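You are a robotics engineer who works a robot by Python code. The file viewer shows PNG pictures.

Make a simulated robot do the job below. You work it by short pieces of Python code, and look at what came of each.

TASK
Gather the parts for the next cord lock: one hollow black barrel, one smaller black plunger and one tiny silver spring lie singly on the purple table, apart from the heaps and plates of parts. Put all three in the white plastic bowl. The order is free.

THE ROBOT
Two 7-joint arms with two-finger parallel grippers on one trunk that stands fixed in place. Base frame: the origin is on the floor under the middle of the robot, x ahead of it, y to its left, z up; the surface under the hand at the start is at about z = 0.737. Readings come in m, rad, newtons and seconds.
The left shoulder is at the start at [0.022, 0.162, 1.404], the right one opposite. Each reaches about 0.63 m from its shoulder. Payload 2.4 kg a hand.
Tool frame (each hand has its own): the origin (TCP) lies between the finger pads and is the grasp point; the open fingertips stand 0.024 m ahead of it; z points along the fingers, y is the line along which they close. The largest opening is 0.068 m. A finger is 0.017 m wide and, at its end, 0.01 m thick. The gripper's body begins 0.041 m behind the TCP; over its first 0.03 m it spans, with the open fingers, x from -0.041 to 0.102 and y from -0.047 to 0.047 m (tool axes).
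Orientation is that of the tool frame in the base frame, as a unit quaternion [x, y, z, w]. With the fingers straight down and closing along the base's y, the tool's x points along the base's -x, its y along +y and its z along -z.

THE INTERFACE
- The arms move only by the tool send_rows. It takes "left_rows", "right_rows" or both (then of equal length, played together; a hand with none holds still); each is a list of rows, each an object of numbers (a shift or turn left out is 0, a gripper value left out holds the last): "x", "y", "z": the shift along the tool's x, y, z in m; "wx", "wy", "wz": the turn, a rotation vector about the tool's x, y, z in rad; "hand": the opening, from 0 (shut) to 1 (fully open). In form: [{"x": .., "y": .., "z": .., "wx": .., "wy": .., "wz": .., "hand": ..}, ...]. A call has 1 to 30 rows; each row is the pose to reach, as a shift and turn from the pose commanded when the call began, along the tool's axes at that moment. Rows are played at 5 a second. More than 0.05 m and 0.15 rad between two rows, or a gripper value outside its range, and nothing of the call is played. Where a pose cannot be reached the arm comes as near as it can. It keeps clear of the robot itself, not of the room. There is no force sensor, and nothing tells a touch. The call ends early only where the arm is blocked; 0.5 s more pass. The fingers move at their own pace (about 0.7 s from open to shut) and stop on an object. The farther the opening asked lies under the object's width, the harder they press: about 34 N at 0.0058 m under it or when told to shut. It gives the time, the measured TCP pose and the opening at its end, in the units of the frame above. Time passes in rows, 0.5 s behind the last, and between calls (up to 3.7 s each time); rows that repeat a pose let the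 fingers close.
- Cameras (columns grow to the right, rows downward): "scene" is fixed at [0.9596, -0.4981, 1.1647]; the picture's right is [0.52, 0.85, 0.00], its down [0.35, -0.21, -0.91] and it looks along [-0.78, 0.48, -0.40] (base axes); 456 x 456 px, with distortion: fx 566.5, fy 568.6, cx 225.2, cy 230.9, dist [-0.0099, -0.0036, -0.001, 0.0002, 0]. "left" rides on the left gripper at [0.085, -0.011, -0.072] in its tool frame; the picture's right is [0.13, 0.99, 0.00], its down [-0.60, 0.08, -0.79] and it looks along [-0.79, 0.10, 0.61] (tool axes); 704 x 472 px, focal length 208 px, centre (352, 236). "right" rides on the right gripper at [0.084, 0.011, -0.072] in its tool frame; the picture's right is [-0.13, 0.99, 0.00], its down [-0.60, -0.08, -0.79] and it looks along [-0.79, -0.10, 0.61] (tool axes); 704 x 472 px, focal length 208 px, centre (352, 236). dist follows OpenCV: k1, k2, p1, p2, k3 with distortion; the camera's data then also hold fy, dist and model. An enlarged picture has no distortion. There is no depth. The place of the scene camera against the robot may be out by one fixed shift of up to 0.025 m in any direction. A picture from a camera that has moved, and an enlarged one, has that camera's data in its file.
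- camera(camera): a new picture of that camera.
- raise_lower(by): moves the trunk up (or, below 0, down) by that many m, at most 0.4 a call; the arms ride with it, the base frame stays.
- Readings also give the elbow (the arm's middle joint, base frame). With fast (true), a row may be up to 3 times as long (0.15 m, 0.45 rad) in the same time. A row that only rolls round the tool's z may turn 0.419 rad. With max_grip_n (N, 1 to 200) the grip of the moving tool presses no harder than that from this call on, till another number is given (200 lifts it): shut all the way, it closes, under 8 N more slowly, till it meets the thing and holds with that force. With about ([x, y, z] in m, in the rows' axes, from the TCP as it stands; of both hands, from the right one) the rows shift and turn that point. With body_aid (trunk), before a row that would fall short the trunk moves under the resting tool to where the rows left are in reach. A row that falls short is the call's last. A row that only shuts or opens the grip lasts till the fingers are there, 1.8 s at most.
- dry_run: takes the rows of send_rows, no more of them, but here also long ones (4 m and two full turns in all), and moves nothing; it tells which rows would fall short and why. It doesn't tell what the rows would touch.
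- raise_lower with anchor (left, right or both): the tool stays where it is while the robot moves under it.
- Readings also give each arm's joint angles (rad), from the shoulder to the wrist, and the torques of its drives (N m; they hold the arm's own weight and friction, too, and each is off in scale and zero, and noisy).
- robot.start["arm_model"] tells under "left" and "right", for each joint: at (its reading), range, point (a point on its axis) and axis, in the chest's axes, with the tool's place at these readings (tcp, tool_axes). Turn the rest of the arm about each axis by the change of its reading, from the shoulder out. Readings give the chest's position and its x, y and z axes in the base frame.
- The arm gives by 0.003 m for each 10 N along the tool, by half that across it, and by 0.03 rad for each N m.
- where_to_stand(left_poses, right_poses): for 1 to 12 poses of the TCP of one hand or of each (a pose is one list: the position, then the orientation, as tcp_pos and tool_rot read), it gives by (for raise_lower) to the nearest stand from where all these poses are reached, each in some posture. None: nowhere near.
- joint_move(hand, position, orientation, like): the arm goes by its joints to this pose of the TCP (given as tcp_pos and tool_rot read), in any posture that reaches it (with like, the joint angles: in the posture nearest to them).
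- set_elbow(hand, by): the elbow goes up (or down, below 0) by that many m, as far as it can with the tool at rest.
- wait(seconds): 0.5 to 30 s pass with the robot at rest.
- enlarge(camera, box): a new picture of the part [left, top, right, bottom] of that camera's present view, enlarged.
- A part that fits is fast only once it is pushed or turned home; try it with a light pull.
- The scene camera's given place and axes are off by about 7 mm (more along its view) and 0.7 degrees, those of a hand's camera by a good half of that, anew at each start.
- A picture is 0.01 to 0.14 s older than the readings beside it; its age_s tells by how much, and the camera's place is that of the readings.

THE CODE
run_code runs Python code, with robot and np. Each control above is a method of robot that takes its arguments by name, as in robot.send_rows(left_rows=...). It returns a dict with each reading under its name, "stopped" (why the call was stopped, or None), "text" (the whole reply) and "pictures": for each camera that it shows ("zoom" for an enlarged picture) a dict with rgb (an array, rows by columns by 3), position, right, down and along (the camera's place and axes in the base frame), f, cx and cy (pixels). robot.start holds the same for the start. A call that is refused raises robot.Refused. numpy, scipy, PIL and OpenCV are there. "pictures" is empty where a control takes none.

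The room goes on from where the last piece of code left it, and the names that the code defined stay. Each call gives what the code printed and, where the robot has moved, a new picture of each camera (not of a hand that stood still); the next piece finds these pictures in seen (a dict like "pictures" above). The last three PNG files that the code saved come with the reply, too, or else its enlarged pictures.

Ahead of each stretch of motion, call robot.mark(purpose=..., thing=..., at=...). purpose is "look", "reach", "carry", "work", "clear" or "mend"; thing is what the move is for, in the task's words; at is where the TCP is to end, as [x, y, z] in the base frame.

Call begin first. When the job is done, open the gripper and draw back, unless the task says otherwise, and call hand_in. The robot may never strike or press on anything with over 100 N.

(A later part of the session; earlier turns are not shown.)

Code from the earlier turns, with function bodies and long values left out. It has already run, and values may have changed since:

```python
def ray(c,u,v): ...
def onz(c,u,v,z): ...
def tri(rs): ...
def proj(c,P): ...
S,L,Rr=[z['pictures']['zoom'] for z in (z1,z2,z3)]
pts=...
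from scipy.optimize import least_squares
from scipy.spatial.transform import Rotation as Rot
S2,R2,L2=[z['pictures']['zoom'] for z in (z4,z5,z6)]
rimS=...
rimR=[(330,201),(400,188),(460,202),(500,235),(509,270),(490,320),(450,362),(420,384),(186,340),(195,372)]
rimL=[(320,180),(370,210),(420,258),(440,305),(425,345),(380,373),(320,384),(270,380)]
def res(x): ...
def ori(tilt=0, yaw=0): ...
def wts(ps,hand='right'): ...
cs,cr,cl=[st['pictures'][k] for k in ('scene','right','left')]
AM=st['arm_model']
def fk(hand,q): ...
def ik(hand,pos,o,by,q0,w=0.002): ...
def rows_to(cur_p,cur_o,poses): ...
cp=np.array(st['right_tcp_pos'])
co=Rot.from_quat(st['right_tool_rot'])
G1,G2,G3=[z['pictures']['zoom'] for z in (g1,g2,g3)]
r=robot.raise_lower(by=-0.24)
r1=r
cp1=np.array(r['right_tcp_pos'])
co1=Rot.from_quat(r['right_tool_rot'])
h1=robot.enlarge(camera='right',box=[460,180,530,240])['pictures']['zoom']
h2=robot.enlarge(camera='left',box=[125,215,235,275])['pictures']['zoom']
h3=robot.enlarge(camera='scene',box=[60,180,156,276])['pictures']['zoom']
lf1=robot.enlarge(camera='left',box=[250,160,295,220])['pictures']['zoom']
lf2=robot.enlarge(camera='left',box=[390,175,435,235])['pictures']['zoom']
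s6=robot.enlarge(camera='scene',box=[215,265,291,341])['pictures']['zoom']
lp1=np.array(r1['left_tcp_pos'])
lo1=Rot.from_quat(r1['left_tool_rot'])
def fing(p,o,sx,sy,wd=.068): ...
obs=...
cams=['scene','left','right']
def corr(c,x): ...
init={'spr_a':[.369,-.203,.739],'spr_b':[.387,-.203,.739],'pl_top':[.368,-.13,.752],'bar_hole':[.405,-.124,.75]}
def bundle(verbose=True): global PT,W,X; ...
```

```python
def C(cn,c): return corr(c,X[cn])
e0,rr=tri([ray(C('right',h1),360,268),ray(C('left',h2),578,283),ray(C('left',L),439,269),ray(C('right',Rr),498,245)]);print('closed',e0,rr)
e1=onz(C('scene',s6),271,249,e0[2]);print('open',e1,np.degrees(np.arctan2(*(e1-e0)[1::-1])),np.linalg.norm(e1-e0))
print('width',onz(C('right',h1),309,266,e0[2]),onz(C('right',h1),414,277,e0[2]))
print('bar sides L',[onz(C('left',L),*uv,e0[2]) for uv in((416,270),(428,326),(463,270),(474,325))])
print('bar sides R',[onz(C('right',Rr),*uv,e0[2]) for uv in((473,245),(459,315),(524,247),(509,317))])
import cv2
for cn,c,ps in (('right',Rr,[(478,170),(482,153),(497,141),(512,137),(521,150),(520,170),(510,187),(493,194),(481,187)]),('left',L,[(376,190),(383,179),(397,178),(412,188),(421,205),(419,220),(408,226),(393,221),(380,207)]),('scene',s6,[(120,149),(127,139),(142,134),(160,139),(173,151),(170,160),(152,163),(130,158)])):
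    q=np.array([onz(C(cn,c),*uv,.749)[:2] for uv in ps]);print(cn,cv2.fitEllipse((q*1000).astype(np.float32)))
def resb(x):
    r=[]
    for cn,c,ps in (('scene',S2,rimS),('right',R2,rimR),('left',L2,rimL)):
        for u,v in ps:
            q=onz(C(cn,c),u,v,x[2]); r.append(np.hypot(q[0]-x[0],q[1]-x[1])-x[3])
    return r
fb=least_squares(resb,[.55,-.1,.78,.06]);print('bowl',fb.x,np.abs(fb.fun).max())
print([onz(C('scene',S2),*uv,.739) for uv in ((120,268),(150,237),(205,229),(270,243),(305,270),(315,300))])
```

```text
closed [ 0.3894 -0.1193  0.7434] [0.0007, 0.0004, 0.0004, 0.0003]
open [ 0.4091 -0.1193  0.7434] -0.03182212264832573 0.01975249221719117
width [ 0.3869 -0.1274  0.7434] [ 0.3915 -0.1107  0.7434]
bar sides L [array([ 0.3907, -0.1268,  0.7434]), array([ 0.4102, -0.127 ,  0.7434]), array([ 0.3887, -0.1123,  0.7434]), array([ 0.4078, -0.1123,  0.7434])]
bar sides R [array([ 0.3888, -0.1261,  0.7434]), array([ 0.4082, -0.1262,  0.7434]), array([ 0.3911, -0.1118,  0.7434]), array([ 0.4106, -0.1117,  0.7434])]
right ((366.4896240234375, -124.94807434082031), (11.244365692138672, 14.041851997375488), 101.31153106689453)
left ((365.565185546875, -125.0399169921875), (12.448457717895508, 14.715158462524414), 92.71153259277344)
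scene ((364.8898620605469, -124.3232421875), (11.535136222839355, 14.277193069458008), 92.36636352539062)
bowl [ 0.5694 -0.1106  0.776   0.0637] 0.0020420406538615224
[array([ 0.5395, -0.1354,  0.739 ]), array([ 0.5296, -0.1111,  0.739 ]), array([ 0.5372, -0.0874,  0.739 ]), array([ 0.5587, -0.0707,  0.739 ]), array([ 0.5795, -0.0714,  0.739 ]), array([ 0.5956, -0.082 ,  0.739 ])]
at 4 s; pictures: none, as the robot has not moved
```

```python
def ik2(hand,pos,o,by,pitch,q0,w=0.002):
    lo,hi=np.array(AM[hand]['range']).T
    A=Rot.from_euler('y',pitch).as_matrix()
    Cc=np.array([0.0035,-.0015,1.4041+by-.226])+A@[0,0,.226]
    def r(q):
        p,R,P=fk(hand,q)
        return np.r_[(A@p+Cc-pos),0.2*Rot.from_matrix(A@R@o.as_matrix().T).as_rotvec(),w*(q-q0)]
    f=least_squares(r,np.clip(q0,lo+.03,hi-.03),bounds=(lo+.02,hi-.02))
    return f.x.round(2),round(np.linalg.norm(f.fun[:6]),4),A@fk(hand,f.x)[2][3]+Cc
print(np.array(r1['chest axes']))
q1=np.array(r1['right_joint angles'])
print(ik2('right',cp1,co1,-.24,.0757,q1),q1,r1['right_elbow'])
print(ik2('right',cp1,co1,-.24,-.0757,q1))
```

```text
[[ 0.9971  0.0001 -0.0757]
 [ 0.      1.      0.0017]
 [ 0.0757 -0.0017  0.9971]]
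(array([ 0.22,  1.07, -0.47,  1.9 ,  1.01, -1.48,  0.51]), np.float64(0.0), array([ 0.0789, -0.3653,  1.0424])) [ 0.208  1.077 -0.464  1.925  1.004 -1.48   0.531] [0.0808, -0.3691, 1.0454]
(array([ 0.26,  0.97, -0.56,  1.73,  0.99, -1.53,  0.43]), np.float64(0.0), array([ 0.0719, -0.3505,  1.0339]))
at 4 s; pictures: none, as the robot has not moved
```

```python
for pitch in (.1,.2,.3):
    print('pitch',pitch)
    for nm,pos,t in (('here',cp1,0),('hover',[.399,-.119,.81],0),('bar',[.399,-.119,.763],0),('plh',[.366,-.125,.80],0),('spr',[.378,-.2,.762],0),('bowl20',[.55,-.11,.767],20),('bowl25',[.55,-.11,.767],25),('bowl30',[.545,-.11,.767],30),('bowlhi',[.53,-.11,.81],25)):
        print('  ',nm,ik2('right',np.array(pos),ori(t),-.41,pitch,q1))
from scipy.interpolate import CubicSpline, PchipInterpolator
from scipy.spatial.transform import Slerp
cmd_p=np.array(r1['right_tcp_pos']);cmd_o=Rot.from_quat(r1['right_tool_rot'])
def path(way,n,hand=None,p0=None,o0=None):
    """smooth path through waypoints [(pos,ori)], n rows, eased at both ends"""
    p0=cmd_p if p0 is None else p0;o0=cmd_o if o0 is None else o0
    P=np.array([p0]+[w[0] for w in way],float);O=Rot.concatenate([o0]+[w[1] for w in way])
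    d=np.linalg.norm(np.diff(P,axis=0),axis=1)+0.1*(O[:-1].inv()*O[1:]).magnitude()+1e-9
    s=np.r_[0,np.cumsum(d)]/d.sum()
    u=np.arange(1,n+1)/n;e=np.clip(.35*u+.65*(3*u**2-2*u**3),0,1);s[-1]=1
    pp=PchipInterpolator(s,P)(e);oo=Slerp(s,O)(e)
    hs=[None]*n if hand is None else [hand[0]+(hand[1]-hand[0])*min(1,x*1.5) for x in u]
    return [(pp[i],oo[i],hs[i]) for i in range(n)]
def play(poses,dry=False,**kw):
    global cmd_p,cmd_o,last
    rows=rows_to(cmd_p,cmd_o,poses)
    if dry: return robot.dry_run(right_rows=rows)['text']
    r=robot.send_rows(right_rows=rows,**kw);last=r
    cmd_p=np.array(poses[-1][0]);cmd_o=poses[-1][1]
    print('stopped',r['stopped'],'| tcp',r['right_tcp_pos'],'err',np.array(r['right_tcp_pos'])-cmd_p,'rot err',(Rot.from_quat(r['right_tool_rot'])*cmd_o.inv()).as_rotvec(),'w',r['right_width'],'\n q',r['right_joint angles'],'elbow',r['right_elbow'],'torq',r['right_joint torques'])
    return r
pp=path([([.399,-.1193,.81],ori(0))],10,hand=(1,.55))
print(play(pp,dry=True))
```

```text
pitch 0.1
   here (array([ 0.58,  1.27, -0.26,  2.15,  1.48, -1.92,  0.68]), np.float64(0.0), array([ 0.1014, -0.3874,  0.935 ]))
   hover (array([ 1.15,  0.49, -0.85,  1.59,  1.08, -1.99,  0.83]), np.float64(0.0001), array([ 0.2423, -0.2563,  0.8979]))
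   bar (array([ 0.96,  0.42, -0.73,  1.56,  0.87, -1.96,  0.72]), np.float64(0.0), array([ 0.2269, -0.2422,  0.8605]))
   plh (array([ 1.06,  0.59, -0.85,  1.8 ,  1.13, -1.99,  0.94]), np.float64(0.0001), array([ 0.2248, -0.2776,  0.8869]))
   spr (array([ 0.85,  0.69, -0.62,  1.7 ,  0.98, -1.93,  0.6 ]), np.float64(0.0), array([ 0.1905, -0.3013,  0.8642]))
   bowl20 (array([ 1.34,  0.06, -0.79,  0.5 ,  0.65, -1.28,  0.31]), np.float64(0.0004), array([ 0.2756, -0.157 ,  0.9333]))
   bowl25 (array([ 1.24,  0.15, -0.78,  0.76,  0.6 , -1.29,  0.41]), np.float64(0.0002), array([ 0.2679, -0.1777,  0.9099]))
   bowl30 (array([ 1.14,  0.22, -0.78,  0.98,  0.53, -1.29,  0.49]), np.float64(0.0001), array([ 0.2574, -0.1949,  0.8895]))
   bowlhi (array([ 1.22,  0.24, -0.76,  1.08,  0.61, -1.51,  0.5 ]), np.float64(0.0001), array([ 0.264 , -0.2015,  0.9076]))
pitch 0.2
   here (array([ 0.48,  1.43, -0.11,  2.25,  1.58, -1.79,  0.71]), np.float64(0.0), array([ 0.0994, -0.3978,  0.9605]))
   hover (array([ 1.25,  0.56, -0.89,  1.74,  1.17, -1.99,  0.94]), np.float64(0.0001), array([ 0.258 , -0.2714,  0.8959]))
   bar (array([ 1.03,  0.48, -0.76,  1.71,  0.94, -1.99,  0.82]), np.float64(0.0), array([ 0.2409, -0.2563,  0.8539]))
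   plh (array([ 1.16,  0.65, -0.88,  1.94,  1.2 , -1.99,  1.04]), np.float64(0.0001), array([ 0.2404, -0.29  ,  0.8853]))
   spr (array([ 0.88,  0.73, -0.58,  1.84,  1.01, -1.97,  0.66]), np.float64(0.0), array([ 0.1993, -0.3111,  0.8557]))
   bowl20 (array([ 1.31,  0.19, -0.77,  0.91,  0.62, -1.45,  0.44]), np.float64(0.0001), array([ 0.2864, -0.1885,  0.8982]))
   bowl25 (array([ 1.24,  0.23, -0.76,  1.05,  0.57, -1.42,  0.49]), np.float64(0.0001), array([ 0.2787, -0.1994,  0.8844]))
   bowl30 (array([ 1.16,  0.28, -0.75,  1.21,  0.51, -1.4 ,  0.55]), np.float64(0.0001), array([ 0.2682, -0.2111,  0.8691]))
   bowlhi (array([ 1.25,  0.3 , -0.74,  1.29,  0.61, -1.61,  0.56]), np.float64(0.0001), array([ 0.2774, -0.2157,  0.8892]))
pitch 0.3
   here (array([ 0.31,  1.28,  0.29,  2.34,  1.57, -1.99,  0.73]), np.float64(0.0001), array([ 0.1122, -0.3927,  0.9197]))
   hover (array([ 1.36,  0.62, -0.92,  1.87,  1.25, -1.99,  1.04]), np.float64(0.0001), array([ 0.2743, -0.2841,  0.8941]))
   bar (array([ 1.14,  0.56, -0.81,  1.85,  1.03, -1.99,  0.93]), np.float64(0.0001), array([ 0.2571, -0.2721,  0.852 ]))
   plh (array([ 1.27,  0.7 , -0.9 ,  2.06,  1.27, -1.99,  1.14]), np.float64(0.0001), array([ 0.2569, -0.3006,  0.8837]))
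   spr (array([ 0.93,  0.79, -0.55,  1.97,  1.07, -1.99,  0.74]), np.float64(0.0), array([ 0.2092, -0.3223,  0.8502]))
   bowl20 (array([ 1.33,  0.26, -0.74,  1.15,  0.61, -1.57,  0.52]), np.float64(0.0001), array([ 0.2981, -0.2059,  0.8754]))
   bowl25 (array([ 1.27,  0.29, -0.73,  1.27,  0.56, -1.53,  0.55]), np.float64(0.0001), array([ 0.2904, -0.2139,  0.8643]))
   bowl30 (array([ 1.2 ,  0.33, -0.72,  1.4 ,  0.49, -1.5 ,  0.6 ]), np.float64(0.0), array([ 0.2798, -0.223 ,  0.8513]))
   bowlhi (array([ 1.3 ,  0.35, -0.71,  1.46,  0.61, -1.7 ,  0.62]), np.float64(0.0), array([ 0.2915, -0.2262,  0.8728]))
every row is in reach
at 4 s; pictures: scene
```

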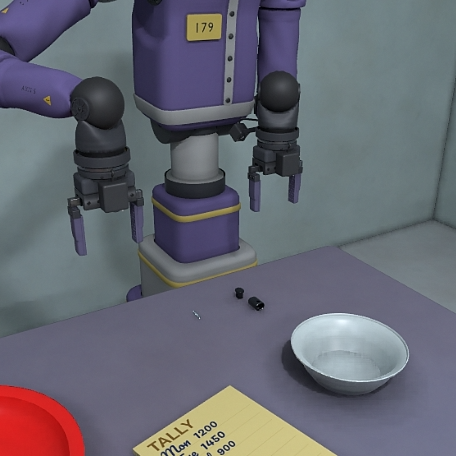

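```python
hov=np.array([.3875,-.1193,.808])
pp=path([(hov,ori(10))],10,hand=(1,.5))
print(play(pp,dry=True))
robot.mark(purpose='reach',thing='hollow black barrel',at=hov.tolist())
play(pp)
for pos,t in (([.545,-.11,.767],25),([.545,-.11,.767],30),([.535,-.11,.81],25)):
    print(t,play([(np.array(pos),ori(t),None)],dry=True))
```

```text
every row is in reach
stopped None | tcp [0.388, -0.1203, 0.8072] err [ 0.0005 -0.001  -0.0008] rot err [-0.002   0.0003 -0.0002] w 0.034 
 q [0.613, 0.417, -0.778, 1.497, 0.545, -1.496, 0.66] elbow [0.1712, -0.242, 0.9813] torq [8.15, 1.26, 2.62, 1.86, -0.1, 0.11, -0.01]
25 right hand would fall short: row 1 (row 1: the arm is stretched; short by 0.047 m and 0.087 rad; the last pose is in reach with the trunk moved by -0.15 m; with body_aid the robot looks for a place from which the rows are in reach)
30 right hand would fall short: row 1 (row 1: the arm is stretched; short by 0.04 m and 0.087 rad; the last pose is in reach with the trunk moved by -0.15 m; with body_aid the robot looks for a place from which the rows are in reach)
25 right hand would fall short: row 1 (row 1: the arm is stretched; short by 0.013 m and 0.017 rad; the last pose is in reach with the trunk moved by -0.1 m; with body_aid the robot looks for a place from which the rows are in reach)
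at 7 s; pictures: scene, right
```

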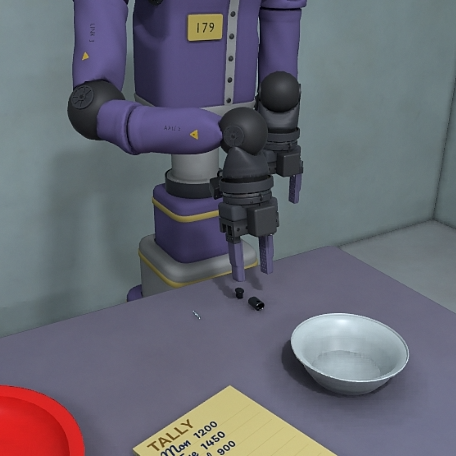

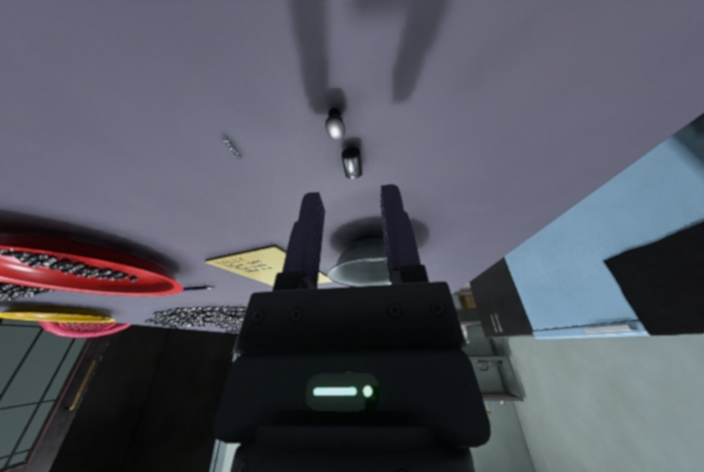

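```python
cl1=r1['pictures']['left'] if 'left' in r1['pictures'] else None
if cl1 is None:
    cl1=robot.camera(camera='left')['pictures']['left']
print('button',tri([ray(C('left',cl),350,103),ray(C('left',cl1),347,195)]))
print('skirt corner',tri([ray(C('left',cl),378,85),ray(C('left',cl1),388,149)]))
print('edge',onz(C('left',cl1),200,194,.737),onz(C('left',cl1),380,215,.737))
k0=robot.enlarge(camera='scene',box=[210,60,330,220])
```

```text
button (array([0.2915, 0.0406, 0.7194]), [0.0, 0.0])
skirt corner (array([0.2854, 0.0957, 0.6255]), [0.0014, 0.0014])
edge [ 0.2935 -0.0994  0.737 ] [0.299  0.0771 0.737 ]
at 7 s; pictures: 082_zoom.png
```

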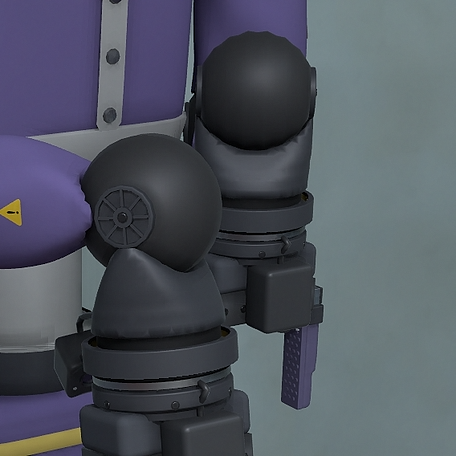

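```python
robot.mark(purpose='reach',thing='hollow black barrel',at=hov.tolist())
r2=robot.raise_lower(by=-0.15,anchor='right');print(r2['text'])
cmd_p=np.array(r2['right_tcp_pos']);cmd_o=Rot.from_quat(r2['right_tool_rot'])
for pos,t in (([.55,-.11,.767],20),([.55,-.11,.767],25),([.545,-.11,.767],30),([.535,-.11,.81],25),([.378,-.2,.762],0),([.378,-.2,.80],0)):
    print(t,play([(np.array(pos),ori(t),None)],dry=True))
```

```text
t: 9.4
left_tcp_pos: [0.2241, 0.0333, 0.6711]
left_tool_rot: [0.0, 1.0, 0.001, -0.001]
left_width: 0.0681
left_joint angles: [0.028, 0.044, -0.637, 2.136, -0.054, -1.998, 0.614]
left_joint torques: [1.87, -2.35, -0.17, 2.65, 0.03, 0.1, -0.04]
left_elbow: [0.0502, 0.1592, 0.77]
right_tcp_pos: [0.388, -0.12, 0.8075]
right_tool_rot: [0.0, 0.996, -0.002, 0.087]
right_width: 0.034
right_joint angles: [0.932, 0.52, -0.688, 1.962, 0.836, -2.018, 0.883]
right_joint torques: [8.21, 1.67, 3.04, 0.98, -0.16, 0.13, -0.03]
right_elbow: [0.2233, -0.2682, 0.8689]
trunk travel left (down, up): [-0.227, 0.623]
chest position: [0.045, -0.0011, 1.0133]
chest axes: [[0.9858, 0.0001, -0.1681], [0.0, 1.0, 0.0008], [0.1681, -0.0008, 0.9858]]
20 every row is in reach
25 every row is in reach
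30 every row is in reach
25 every row is in reach
0 every row is in reach
0 every row is in reach
at 9 s; pictures: scene, left
```

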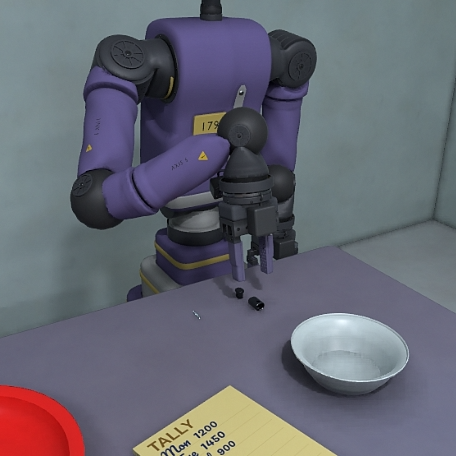

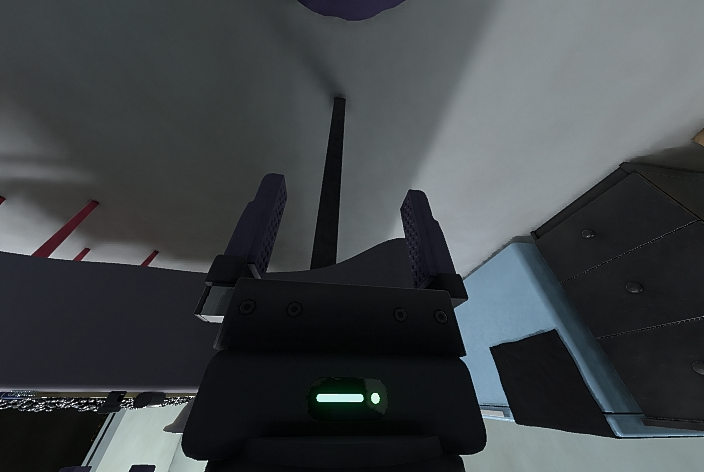

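```python
cp2=np.array(r2['right_tcp_pos']);co2=Rot.from_quat(r2['right_tool_rot'])
m1=robot.enlarge(camera='right',box=[270,100,435,225])['pictures']['zoom']
m2=robot.enlarge(camera='right',box=[190,118,280,178])['pictures']['zoom']
m3=robot.enlarge(camera='scene',box=[210,245,286,321])['pictures']['zoom']
for k in PT: print(k,proj(C('right',m1),PT[k]),proj(C('right',m2),PT[k]),proj(C('scene',m3),PT[k]))
for sx in (1,-1):
    for sy in (-1,1):
        P=cp2+co2.apply([sx*W[0],sy*(.017+W[1]),.024]);print(sx,sy,proj(C('right',m1),P),proj(C('scene',m3),P))
```

```text
spr_a [-136.3694  134.8871] [259.3942 140.0377] [-96.7802 399.0368]
spr_b [-78.0652 211.2138] [380.1813 298.1617] [-61.2483 438.2669]
pl_top [282.7018  99.6036] [1127.5729   66.9418] [174.9831 267.6242]
bar_hole [351.2885 270.509 ] [1269.6621  421.002 ] [287.7693 336.7576]
1 -1 [222.7317 352.1217] [173.3797 190.7037]
1 1 [452.7034 327.9584] [305.2821 152.8075]
-1 -1 [246.1487 424.2494] [212.4738 209.1927]
-1 1 [454.7495 404.1676] [345.8395 170.2117]
at 9 s; pictures: 091_zoom.png, 092_zoom.png, 093_zoom.png
```

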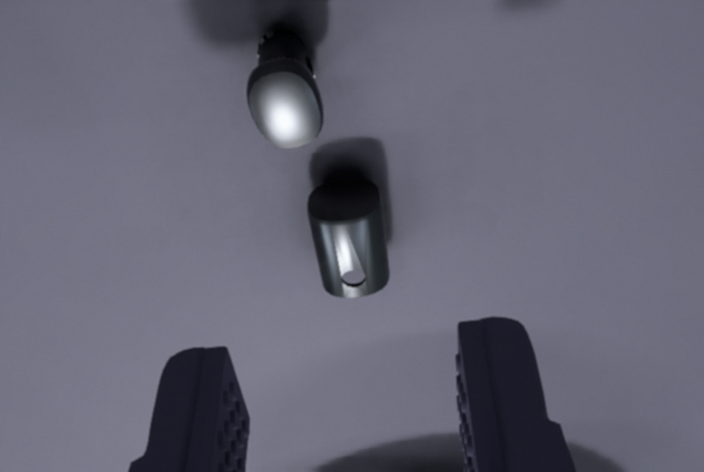

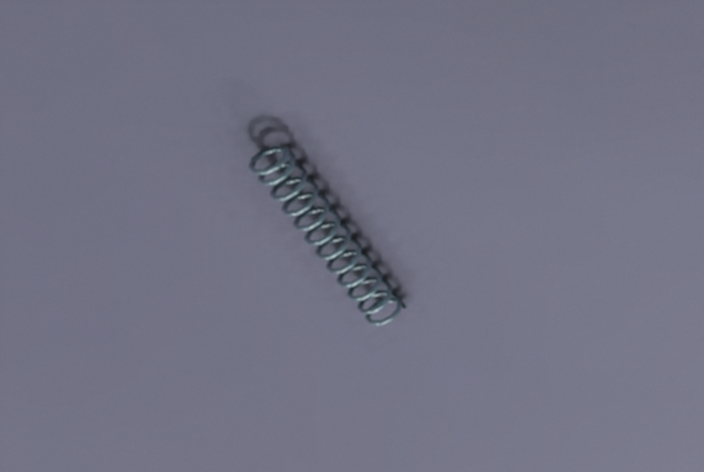

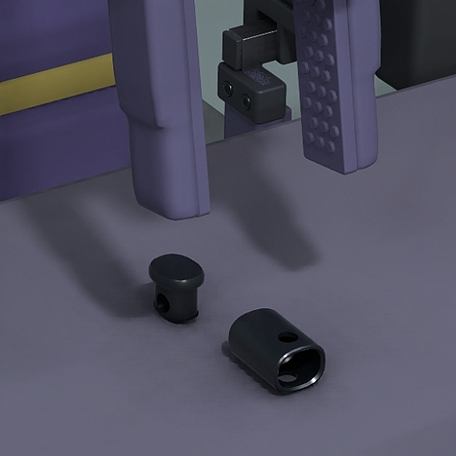

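```python
obs+=[('right',m1,'pl_top',(286,108),4),('right',m1,'bar_hole',(353,279),2),('right',m2,'spr_a',(268,161),4),('right',m2,'spr_b',(383,310),4),
 ('scene',m3,'pl_top',(176,267),3),('scene',m3,'bar_hole',(288,337),2),
 ('right',m1,fing(cp2,co2,1,-1,.034),(226,347),2),('right',m1,fing(cp2,co2,1,1,.034),(458,322),2),('right',m1,fing(cp2,co2,-1,-1,.034),(250,418),3),
 ('scene',m3,fing(cp2,co2,-1,-1,.034),(210,213),2),('scene',m3,fing(cp2,co2,1,1,.034),(304,157),2),('scene',m3,fing(cp2,co2,-1,1,.034),(344,174),2)]
bundle()
c=C('right',m1)
print([onz(c,*uv,.743) for uv in ((308,205),(379,196),(323,285),(389,277))])
c=C('right',m2)
print([onz(c,*uv,.739) for uv in ((251,168),(286,152),(367,318),(400,304))])
```

```text
{'scene': array([-0.0091,  0.0115,  0.0155, -0.002 , -0.0018, -0.0069]), 'left': array([ 0.0024, -0.001 ,  0.0039, -0.0043,  0.0047, -0.0067]), 'right': array([-0.0021, -0.0019, -0.0017,  0.0065,  0.0097,  0.0045])} [0.0081 0.001 ]
spr_a [ 0.3699 -0.1992  0.7407] [0.0005 0.0005 0.0005]
spr_b [ 0.3867 -0.1996  0.7398] [0.0005 0.0005 0.0005]
pl_top [ 0.3663 -0.1251  0.7509] [0.0005 0.0004 0.0005]
bar_hole [ 0.4042 -0.119   0.75  ] [0.0005 0.0004 0.0004]
res [ 1.   0.4  0.1  0.3  0.1  0.3 -0.7 -0.1 -0.1  0.1 -0.5 -0.7 -0.3 -0.1
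 -0.1 -0.2  0.4 -0.4 -0.2  0.3  0.6 -0.  -0.1 -0.8  0.1  1.5 -0.1  1.6
 -0.9  0.   0.4  0.4  0.5 -0.2 -0.1  0.3  0.1  0.   1.1 -0.6  0.9 -0.2
  0.2 -2.   0.5 -0.3  0.1  0.3 -0.1 -0.3  0.   0.1 -0.1 -0.7 -0.   0.1
 -0.3 -0.   0.1  0.2  0.1 -0.1  0.1 -0.  -0.2 -0.6 -0.2 -0.3 -0.1 -0.8
 -0.1 -0.5  0.5  0.1 -0.2  0.2 -0.  -0.1 -1.3  2.1 -2.   2.3 -1.1  1.8
  0.1 -0.1  0.1 -0.4  0.3 -0.1 -0.5  0.6  0.9 -0.2 -0.2 -0.6  0.8 -0.3
  0.8 -0.7  0.8 -1.1 -0.7 -0.6 -0.3  1.1  1.6  0.8  0.1  2.5]
[array([ 0.3919, -0.1258,  0.743 ]), array([ 0.3918, -0.1124,  0.743 ]), array([ 0.4128, -0.1261,  0.743 ]), array([ 0.4125, -0.1122,  0.743 ])]
[array([ 0.3717, -0.2024,  0.739 ]), array([ 0.3707, -0.1986,  0.739 ]), array([ 0.3879, -0.2024,  0.739 ]), array([ 0.3868, -0.1984,  0.739 ])]
at 9 s; pictures: none, as the robot has not moved
```

```python
gb=np.array([.3964,-.1191,.7647])
robot.mark(purpose='reach',thing='hollow black barrel',at=gb.tolist())
pp=path([(gb,ori(10))],6,hand=(.5,.4))
play(pp)
n1=robot.enlarge(camera='right',box=[300,150,405,230])['pictures']['zoom']
n2=robot.enlarge(camera='scene',box=[215,255,291,331])['pictures']['zoom']
```

```text
stopped None | tcp [0.3965, -0.1187, 0.7657] err [0.0001 0.0004 0.001 ] rot err [ 0.002  -0.0057  0.0002] w 0.0271 
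 q [0.951, 0.599, -0.876, 1.869, 0.846, -1.778, 0.911] elbow [0.2211, -0.2772, 0.8762] torq [8.55, 0.78, 3.67, 1.22, -0.1, 0.06, 0.0]
at 11 s; pictures: scene, right, 095_zoom.png, 096_zoom.png
```

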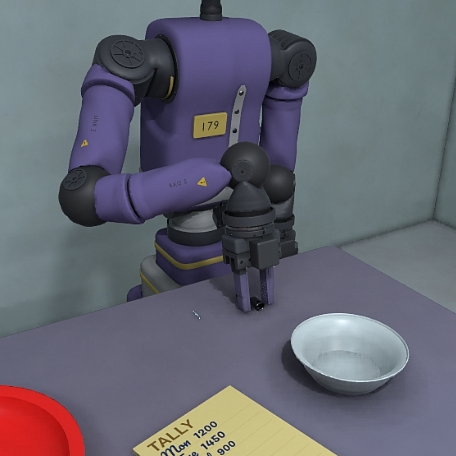

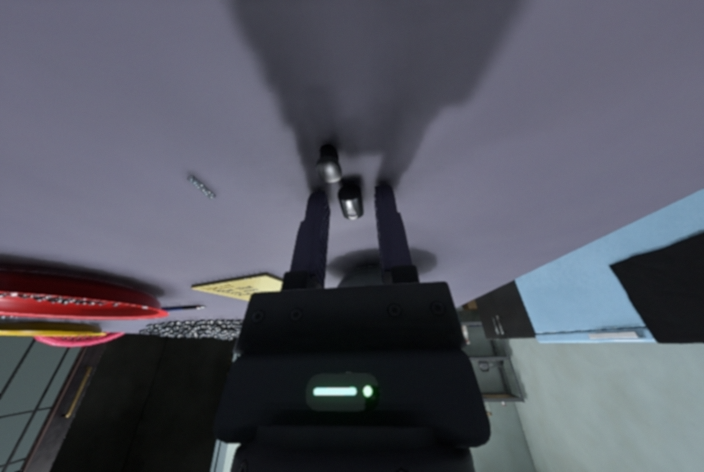

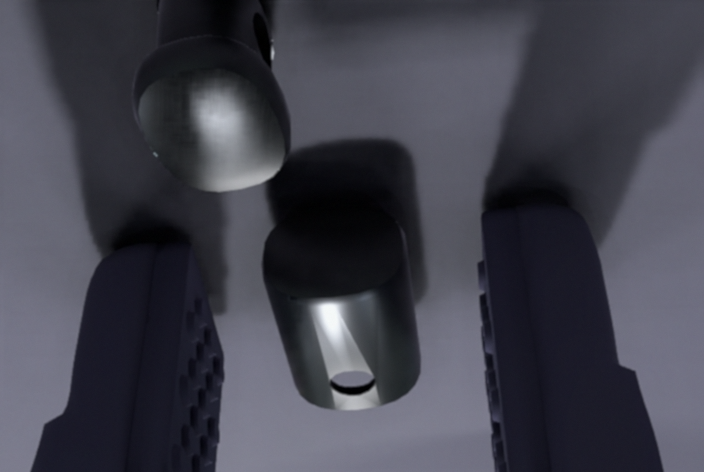

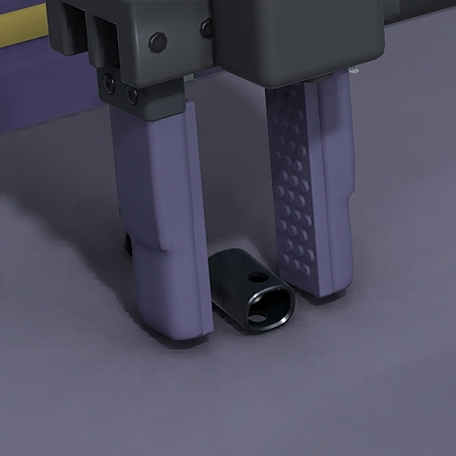

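```python
robot.mark(purpose='reach',thing='hollow black barrel',at=gb.tolist())
play([(gb,ori(10),0.0)],max_grip_n=12)
fb=least_squares(resb,[.55,-.1,.78,.06]);print('bowl',fb.x,np.abs(fb.fun).max())
flo=[('scene',S2,[(120,268),(150,237),(205,229),(270,243),(305,270),(315,300)]),('left',L2,[(388,235),(375,262),(345,278),(305,280)]),('right',R2,[(405,208),(415,240),(400,275),(368,303)])]
ff=least_squares(lambda x:[np.hypot(*(onz(C(cn,c),u,v,x[0])[:2]-fb.x[:2]))-x[1] for cn,c,ps in flo for u,v in ps],[.74,.04]);print('floor',ff.x,ff.fun.round(4))
rb=np.array([.559,-.096,.772])
carry=path([([.402,-.119,.797],ori(11)),([.47,-.11,.828],ori(18)),([.532,-.099,.818],ori(24)),(rb,ori(25))],14)
print(play(carry,dry=True))
n1=robot.enlarge(camera='right',box=[300,150,405,230])['pictures']['zoom']
```

```text
stopped None | tcp [0.3967, -0.1189, 0.7658] err [0.0003 0.0002 0.0011] rot err [ 0.004  -0.0017  0.0003] w 0.0136 
 q [0.953, 0.599, -0.873, 1.864, 0.852, -1.777, 0.908] elbow [0.2211, -0.2772, 0.8762] torq [9.36, 0.86, 3.48, 1.15, -0.07, 0.04, 0.01]
bowl [ 0.5699 -0.1102  0.7776  0.0636] 0.0019820747294333196
floor [0.7424 0.0384] [ 0.0001 -0.0004 -0.0012  0.0008  0.0008  0.0001  0.0002  0.0001 -0.
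 -0.0011 -0.001  -0.0002  0.0006  0.0011]
every row is in reach
at 13 s; pictures: scene, right, 100_zoom.png
```

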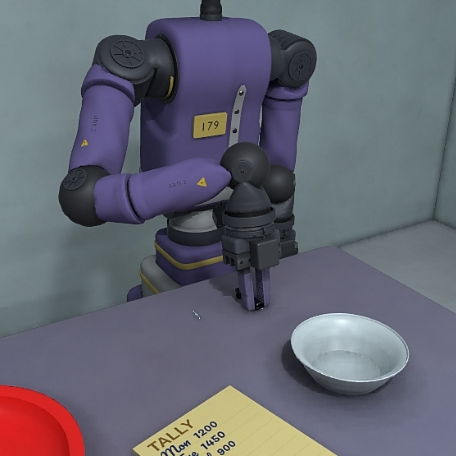

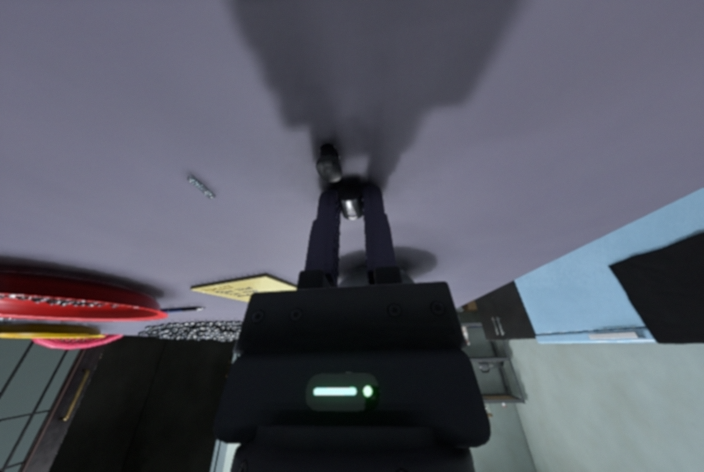

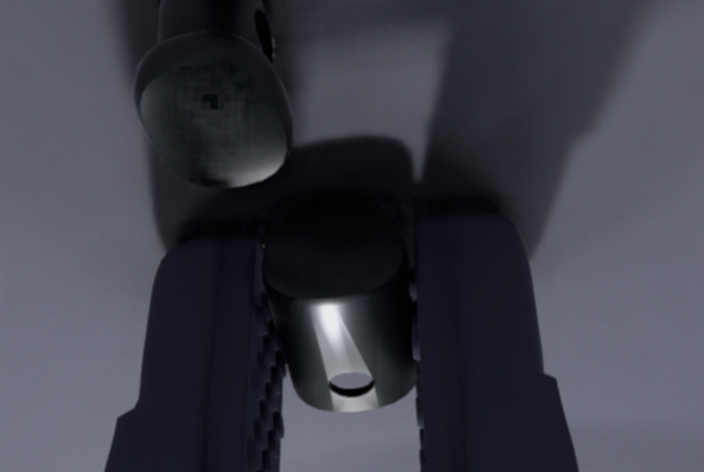

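```python
rb=np.array([.559,-.096,.773])
carry=path([([.402,-.119,.797],ori(11)),([.47,-.11,.828],ori(18)),([.532,-.099,.818],ori(24)),(rb,ori(25))],14)
robot.mark(purpose='carry',thing='hollow black barrel',at=rb.tolist())
play(carry)
n1=robot.enlarge(camera='right',box=[260,130,440,250])['pictures']['zoom']
n2=robot.enlarge(camera='scene',box=[250,240,420,410])['pictures']['zoom']
```

```text
stopped None | tcp [0.5589, -0.0955, 0.7738] err [-0.0001  0.0005  0.0008] rot err [ 0.0024 -0.0032 -0.0015] w 0.0136 
 q [1.295, 0.204, -0.963, 0.901, 0.693, -1.279, 0.557] elbow [0.282, -0.1885, 0.9217] torq [12.93, 0.05, 2.51, 1.3, -0.19, 0.25, 0.03]
at 16 s; pictures: scene, right, 103_zoom.png, 104_zoom.png
```

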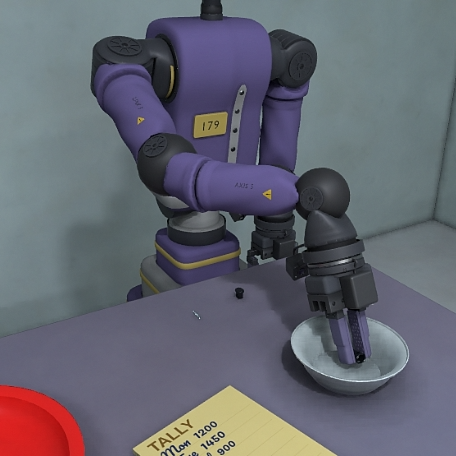

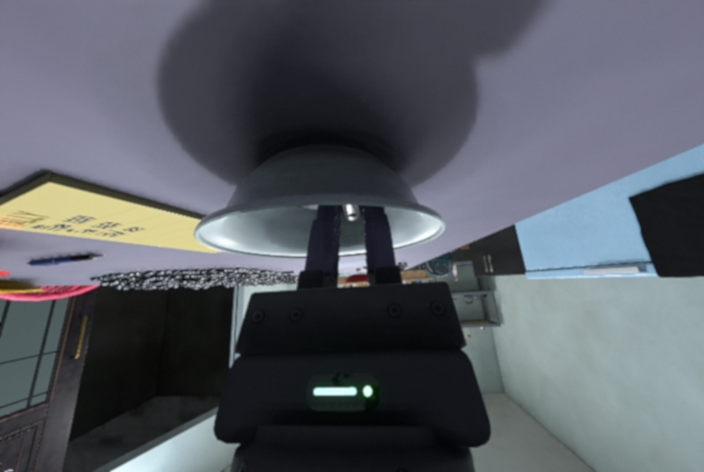

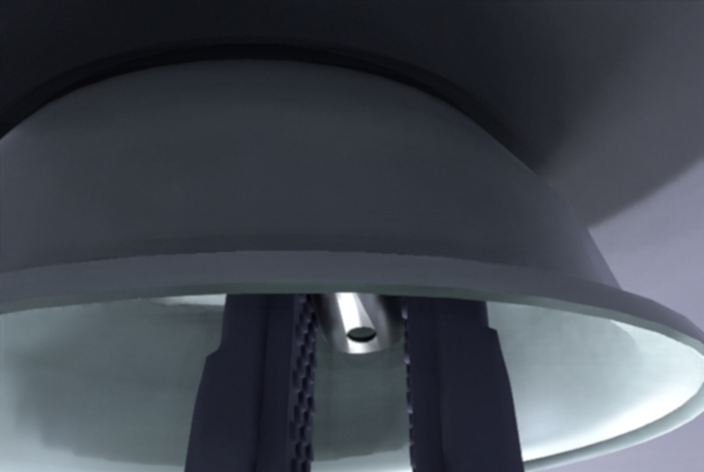

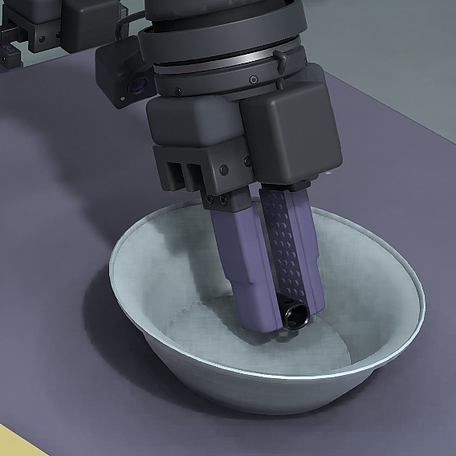

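```python
up=np.array([.535,-.099,.818])
robot.mark(purpose='clear',thing='hollow black barrel',at=up.tolist())
pp=[(rb,ori(25),.37)]+path([(up,ori(24))],4)
play(pp)
o1=robot.enlarge(camera='scene',box=[280,290,420,410])['pictures']['zoom']
gp=np.array([.3617,-.1251,.766])
pp=path([([.47,-.112,.824],ori(20)),([.385,-.1251,.80],ori(15)),(gp,ori(15))],12)
d=play(pp,dry=True);print(d)
if 'every row' in d:
    robot.mark(purpose='reach',thing='smaller black plunger',at=gp.tolist())
    play(pp)
    n1=robot.enlarge(camera='right',box=[300,150,405,230])['pictures']['zoom']
    n2=robot.enlarge(camera='scene',box=[200,250,276,326])['pictures']['zoom']
```

```text
stopped None | tcp [0.5328, -0.099, 0.8185] err [-0.0022  0.      0.0005] rot err [ 0.0028 -0.0061 -0.0035] w 0.0249 
 q [1.295, 0.321, -0.925, 1.22, 0.723, -1.504, 0.653] elbow [0.2784, -0.2184, 0.9259] torq [12.7, -0.72, 3.1, 1.12, -0.17, 0.26, 0.01]
every row is in reach
stopped None | tcp [0.3622, -0.1233, 0.7657] err [ 0.0005  0.0018 -0.0003] rot err [ 0.004  -0.003   0.0005] w 0.0249 
 q [0.904, 0.737, -0.955, 2.117, 0.813, -1.719, 1.068] elbow [0.1985, -0.3083, 0.8825] torq [8.19, 1.22, 3.63, 0.97, -0.11, 0.11, -0.01]
at 22 s; pictures: scene, right, 107_zoom.png, 110_zoom.png, 111_zoom.png
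```

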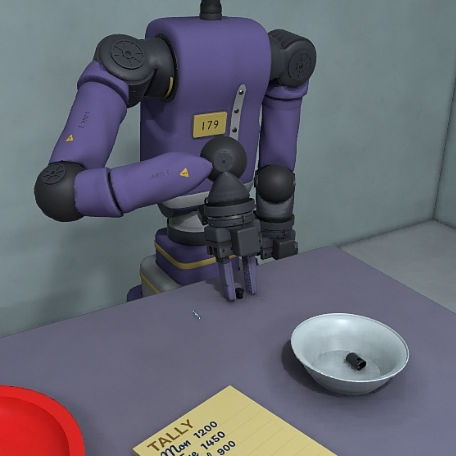

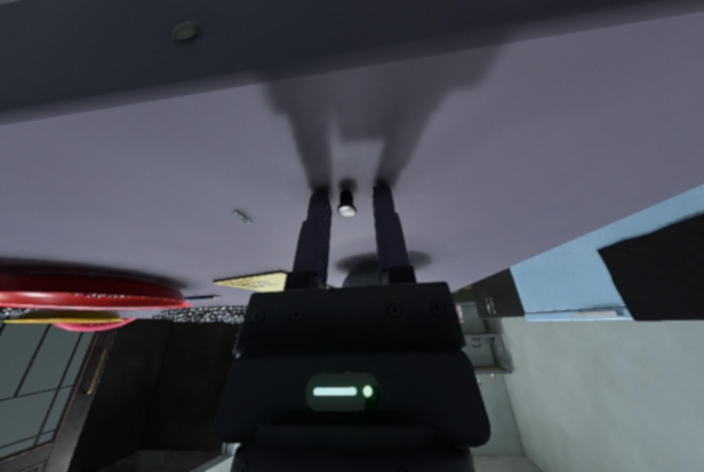

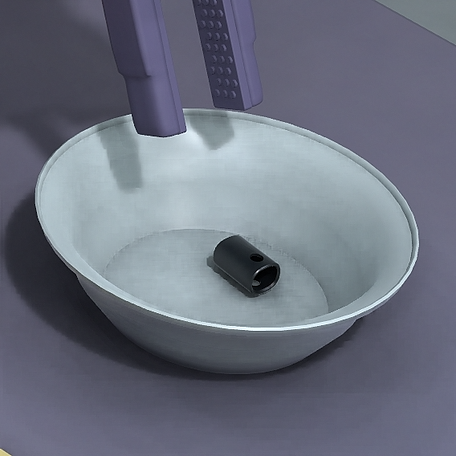

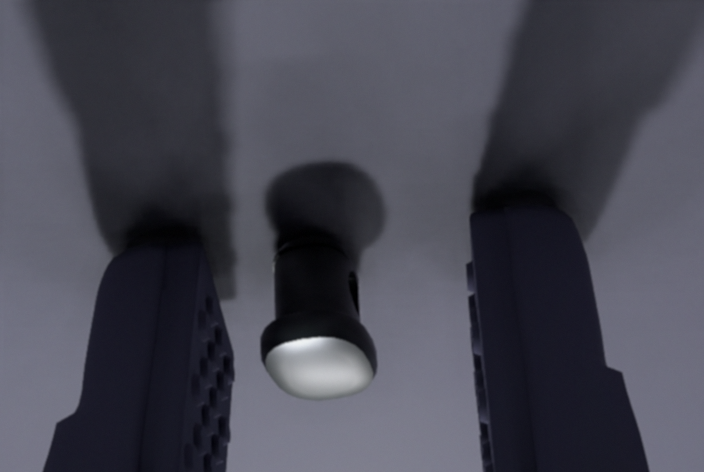

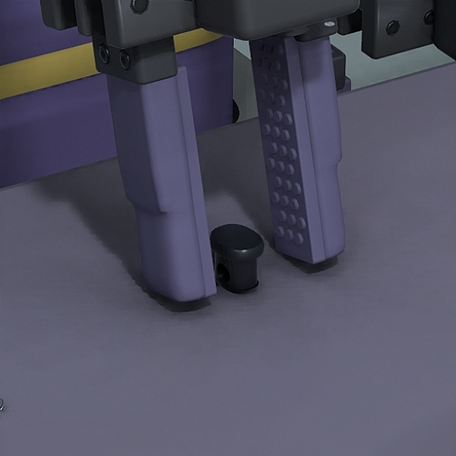

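```python
t=robot.camera(camera='right');print(t['text'])
print(t['pictures']['right']['position'],n1['position'],last['pictures']['right']['position'])
c=C('right',t['pictures']['right'])
print(onz(C('right',n1),320,366,.7505))
print(tri([ray(C('right',n1),320,366),ray(C('scene',n2),237,236)]))
print(onz(C('scene',o1),258,258,.754))
```

```text
taken
Traceback (most recent call last):
  File "code24", line 3, in <module>
    print(t['pictures']['right']['position'],n1['position'],last['pictures']['right']['position'])
                                                            ~~~~~~~~~~~~~~~~^^^^^^^^^
KeyError: 'right'
at 22 s; pictures: none, as the robot has not moved
```

```python
print(t.keys())
print(t['pictures']['right']['position'],n1['position'],np.array(last['right_tcp_pos'])+Rot.from_quat(last['right_tool_rot']).apply([0.0831,0.0121,-0.0725]))
print(onz(C('right',n1),320,366,.7505))
print(tri([ray(C('right',n1),320,366),ray(C('scene',n2),237,236)]))
print(onz(C('scene',o1),258,258,.754))
```

```text
dict_keys(['stopped', 'text', 'taken', 'pictures'])
[ 0.2609 -0.1123  0.8127] [ 0.2609 -0.1123  0.8127] [ 0.263  -0.1114  0.814 ]
[ 0.365  -0.1271  0.7505]
(array([ 0.3659, -0.1259,  0.7508]), [0.0014, 0.0014])
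[ 0.5738 -0.0951  0.754 ]
at 22 s; pictures: none, as the robot has not moved
```

```python
# right camera in the tool frame (mean of readings), refined on the fingertip corners
def toolcam(c):
    d=dict(c);d['position']=np.array([.084,.011,-.072])
    al=np.array([-.7868,-.1036,.6084]);al/=np.linalg.norm(al);ri=np.array([-.1302,.9914,0.]);ri-=al*(ri@al);ri/=np.linalg.norm(ri)
    d['along'],d['right'],d['down']=al,ri,np.cross(al,ri);return d
fo=[(G1,1,-1,.068,(391,100)),(G1,-1,-1,.068,(482,297)),(G2,1,1,.068,(286,128)),(m1,1,-1,.034,(226,347)),(m1,1,1,.034,(458,322)),(m1,-1,-1,.034,(250,418)),(n1,1,-1,.0249,(203,245)),(n1,1,1,.0249,(471,213)),(n1,-1,-1,.0249,(234,362))]
def rt(x): return np.r_[np.concatenate([(proj(corr(toolcam(c),x),[sx*x[6],sy*(w/2+x[7]),.024])-uv)*1000/c['f']/1.5 for c,sx,sy,w,uv in fo]),(x[:3]-X['right'][:3])/.001,(x[3:6]-X['right'][3:])/.003,(x[6]-.008)/.001]
ft=least_squares(rt,np.r_[X['right'],.008,.001],x_scale=.01);XT=ft.x;print(XT,ft.fun.round(1))
def in_tool(c,u,v,r,zw):
    p,d=ray(corr(toolcam(c),XT),u,v);o=Rot.from_quat(r['right_tool_rot']);P=np.array(r['right_tcp_pos'])
    pw=P+o.apply(p);dw=o.apply(d);s=(zw-pw[2])/dw[2];return p+s*d,pw+s*dw
print(in_tool(n1,320,366,last,.7505))
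```

```text
[-0.001  -0.0015 -0.0009  0.0058  0.0112  0.0036  0.0081  0.0009] [ 0.2  0.9  0.3  1.1 -0.4  0.   0.6 -0.2  0.4  0.4  0.   1.6 -0.9 -1.5
  0.1  0.4 -0.2 -2.6  1.1  0.4  0.7 -0.2  0.5 -0.3  0.1]
(array([-0.0032, -0.0031,  0.0166]), array([ 0.3697, -0.1263,  0.7505]))
at 22 s; pictures: none, as the robot has not moved
```

```python
gp2=gp+[.001,-.0025,0]
robot.mark(purpose='reach',thing='smaller black plunger',at=gp2.tolist())
play([(gp2,ori(15),.30),(gp2,ori(15),0.0)],max_grip_n=10)
n1=robot.enlarge(camera='right',box=[300,150,405,230])['pictures']['zoom']
n2=robot.enlarge(camera='scene',box=[180,255,256,331])['pictures']['zoom']
n3=robot.enlarge(camera='right',box=[200,190,290,250])['pictures']['zoom']
rP=last
```

```text
stopped None | tcp [0.3625, -0.1281, 0.7655] err [-0.0002 -0.0005 -0.0005] rot err [ 0.0059 -0.005   0.0008] w 0.0109 
 q [0.899, 0.752, -0.948, 2.119, 0.819, -1.709, 1.059] elbow [0.1991, -0.3086, 0.8812] torq [6.91, 2.4, 2.73, 0.91, -0.02, -0.04, 0.0]
at 23 s; pictures: scene, right, 115_zoom.png, 116_zoom.png, 117_zoom.png
```

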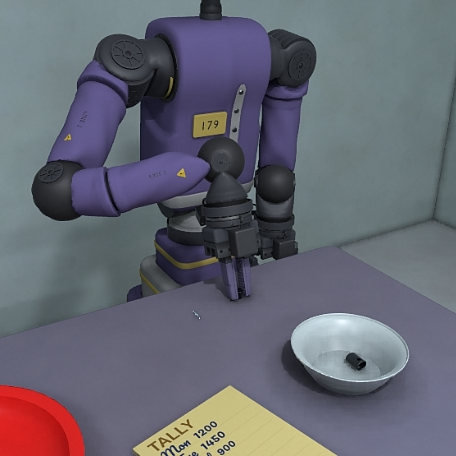

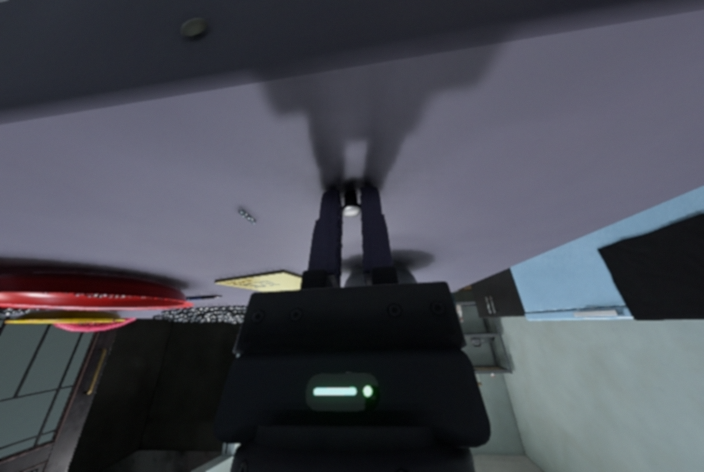

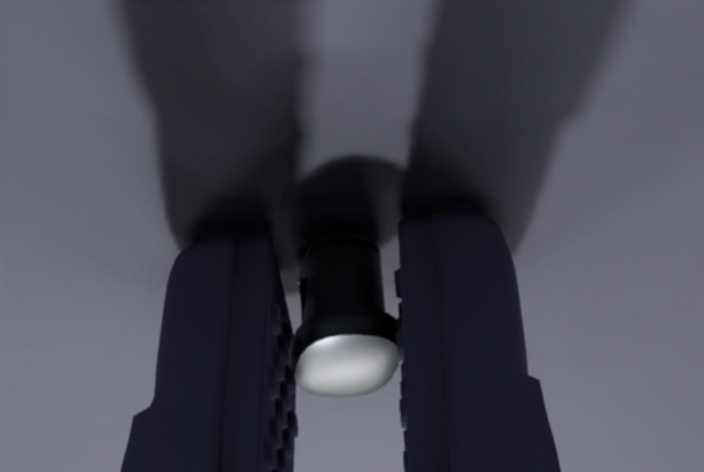

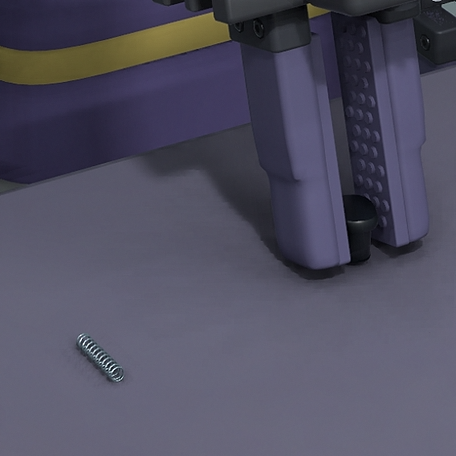

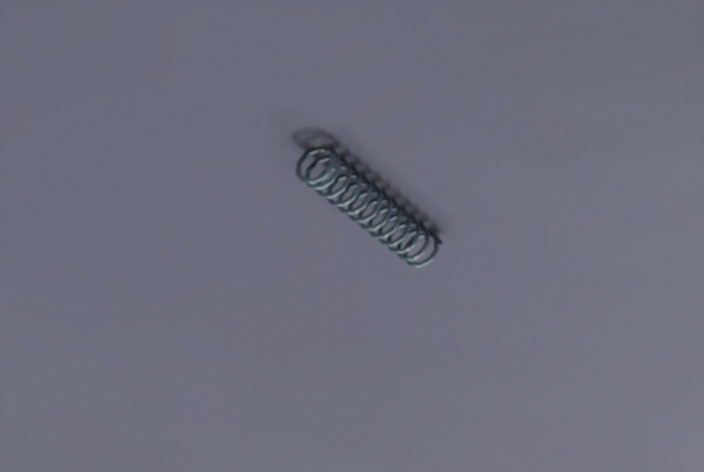

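```python
rp=np.array([.558,-.128,.7715])
carry=path([([.372,-.1276,.795],ori(15)),([.46,-.126,.828],ori(19)),([.532,-.126,.818],ori(22.5)),(rp,ori(23))],15)
d=play(carry,dry=True);print(d)
if 'every row' in d:
    robot.mark(purpose='carry',thing='smaller black plunger',at=rp.tolist())
    play(carry)
    n1=robot.enlarge(camera='right',box=[260,130,440,250])['pictures']['zoom']
    n4=robot.enlarge(camera='scene',box=[280,280,420,410])['pictures']['zoom']
```

```text
every row is in reach
stopped None | tcp [0.5593, -0.1282, 0.7735] err [ 0.0013 -0.0002  0.002 ] rot err [ 0.0059 -0.0055  0.0012] w 0.0115 
 q [1.299, 0.269, -0.942, 0.883, 0.75, -1.283, 0.468] elbow [0.2785, -0.2047, 0.9271] torq [12.34, 0.51, 2.49, 1.4, -0.09, 0.23, 0.02]
at 27 s; pictures: scene, right, 121_zoom.png, 122_zoom.png
```

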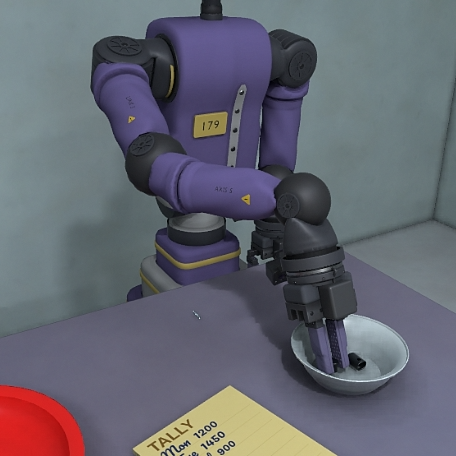

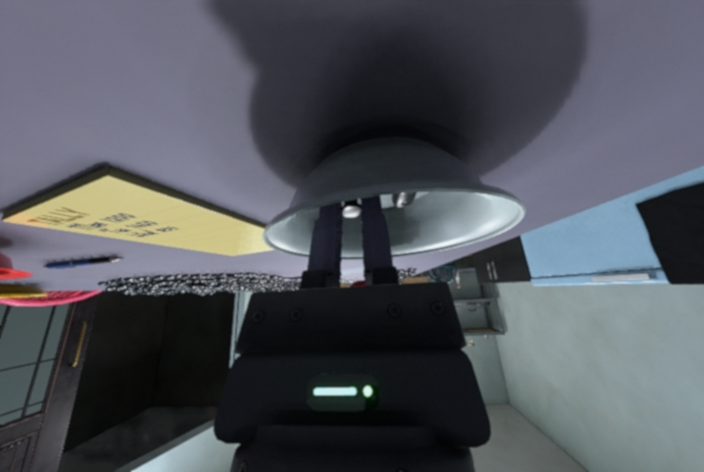

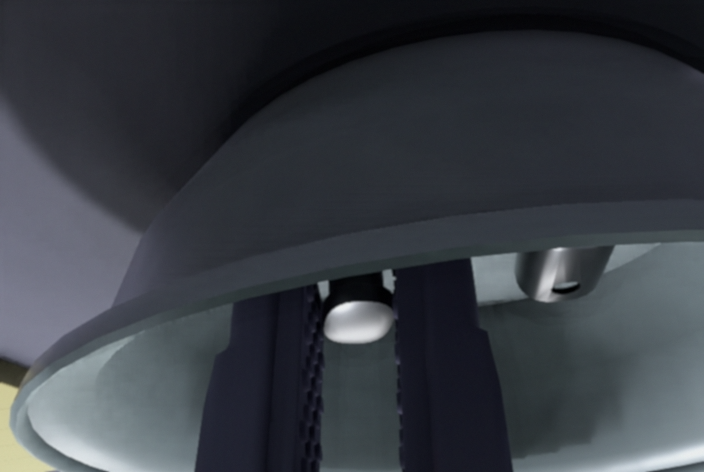

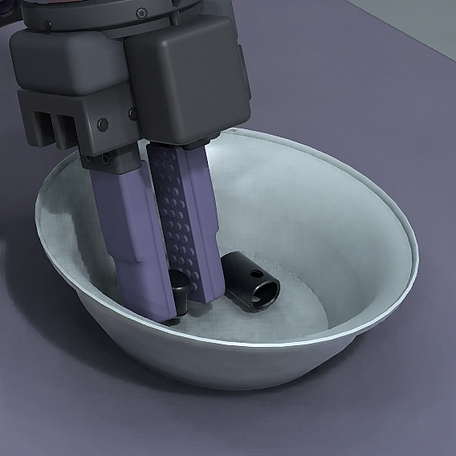

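```python
up=np.array([.537,-.128,.818])
robot.mark(purpose='clear',thing='smaller black plunger',at=up.tolist())
play([(rp,ori(23),.29)]+path([(up,ori(22))],4))
o1=robot.enlarge(camera='scene',box=[280,290,420,410])['pictures']['zoom']
hs=np.array([.3783,-.1998,.770])
pp=path([([.47,-.155,.824],ori(14)),([.395,-.196,.797],ori(3,-1)),(hs,ori(0,-1))],12,hand=(.29,.25))
d=play(pp,dry=True);print(d)
if 'every row' in d:
    robot.mark(purpose='reach',thing='tiny silver spring',at=hs.tolist())
    play(pp)
    p1=robot.enlarge(camera='right',box=[305,155,395,215])['pictures']['zoom']
    p2=robot.enlarge(camera='scene',box=[160,265,236,341])['pictures']['zoom']
    rS=last
```

```text
stopped None | tcp [0.5361, -0.1275, 0.82] err [-0.0009  0.0005  0.002 ] rot err [ 0.002  -0.0085  0.0004] w 0.0191 
 q [1.33, 0.382, -0.951, 1.176, 0.812, -1.484, 0.59] elbow [0.2746, -0.2293, 0.9348] torq [11.85, -0.21, 3.15, 1.32, -0.22, 0.14, 0.04]
every row is in reach
stopped None | tcp [0.3777, -0.1973, 0.768] err [-0.0006  0.0025 -0.002 ] rot err [ 0.002  -0.002   0.0015] w 0.0221 
 q [0.951, 0.84, -0.824, 1.822, 1.108, -1.777, 0.757] elbow [0.1961, -0.3261, 0.9008] torq [9.12, 3.18, 3.85, 0.73, 0.06, -0.05, -0.03]
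at 32 s; pictures: scene, right, 125_zoom.png, 128_zoom.png, 129_zoom.png
```

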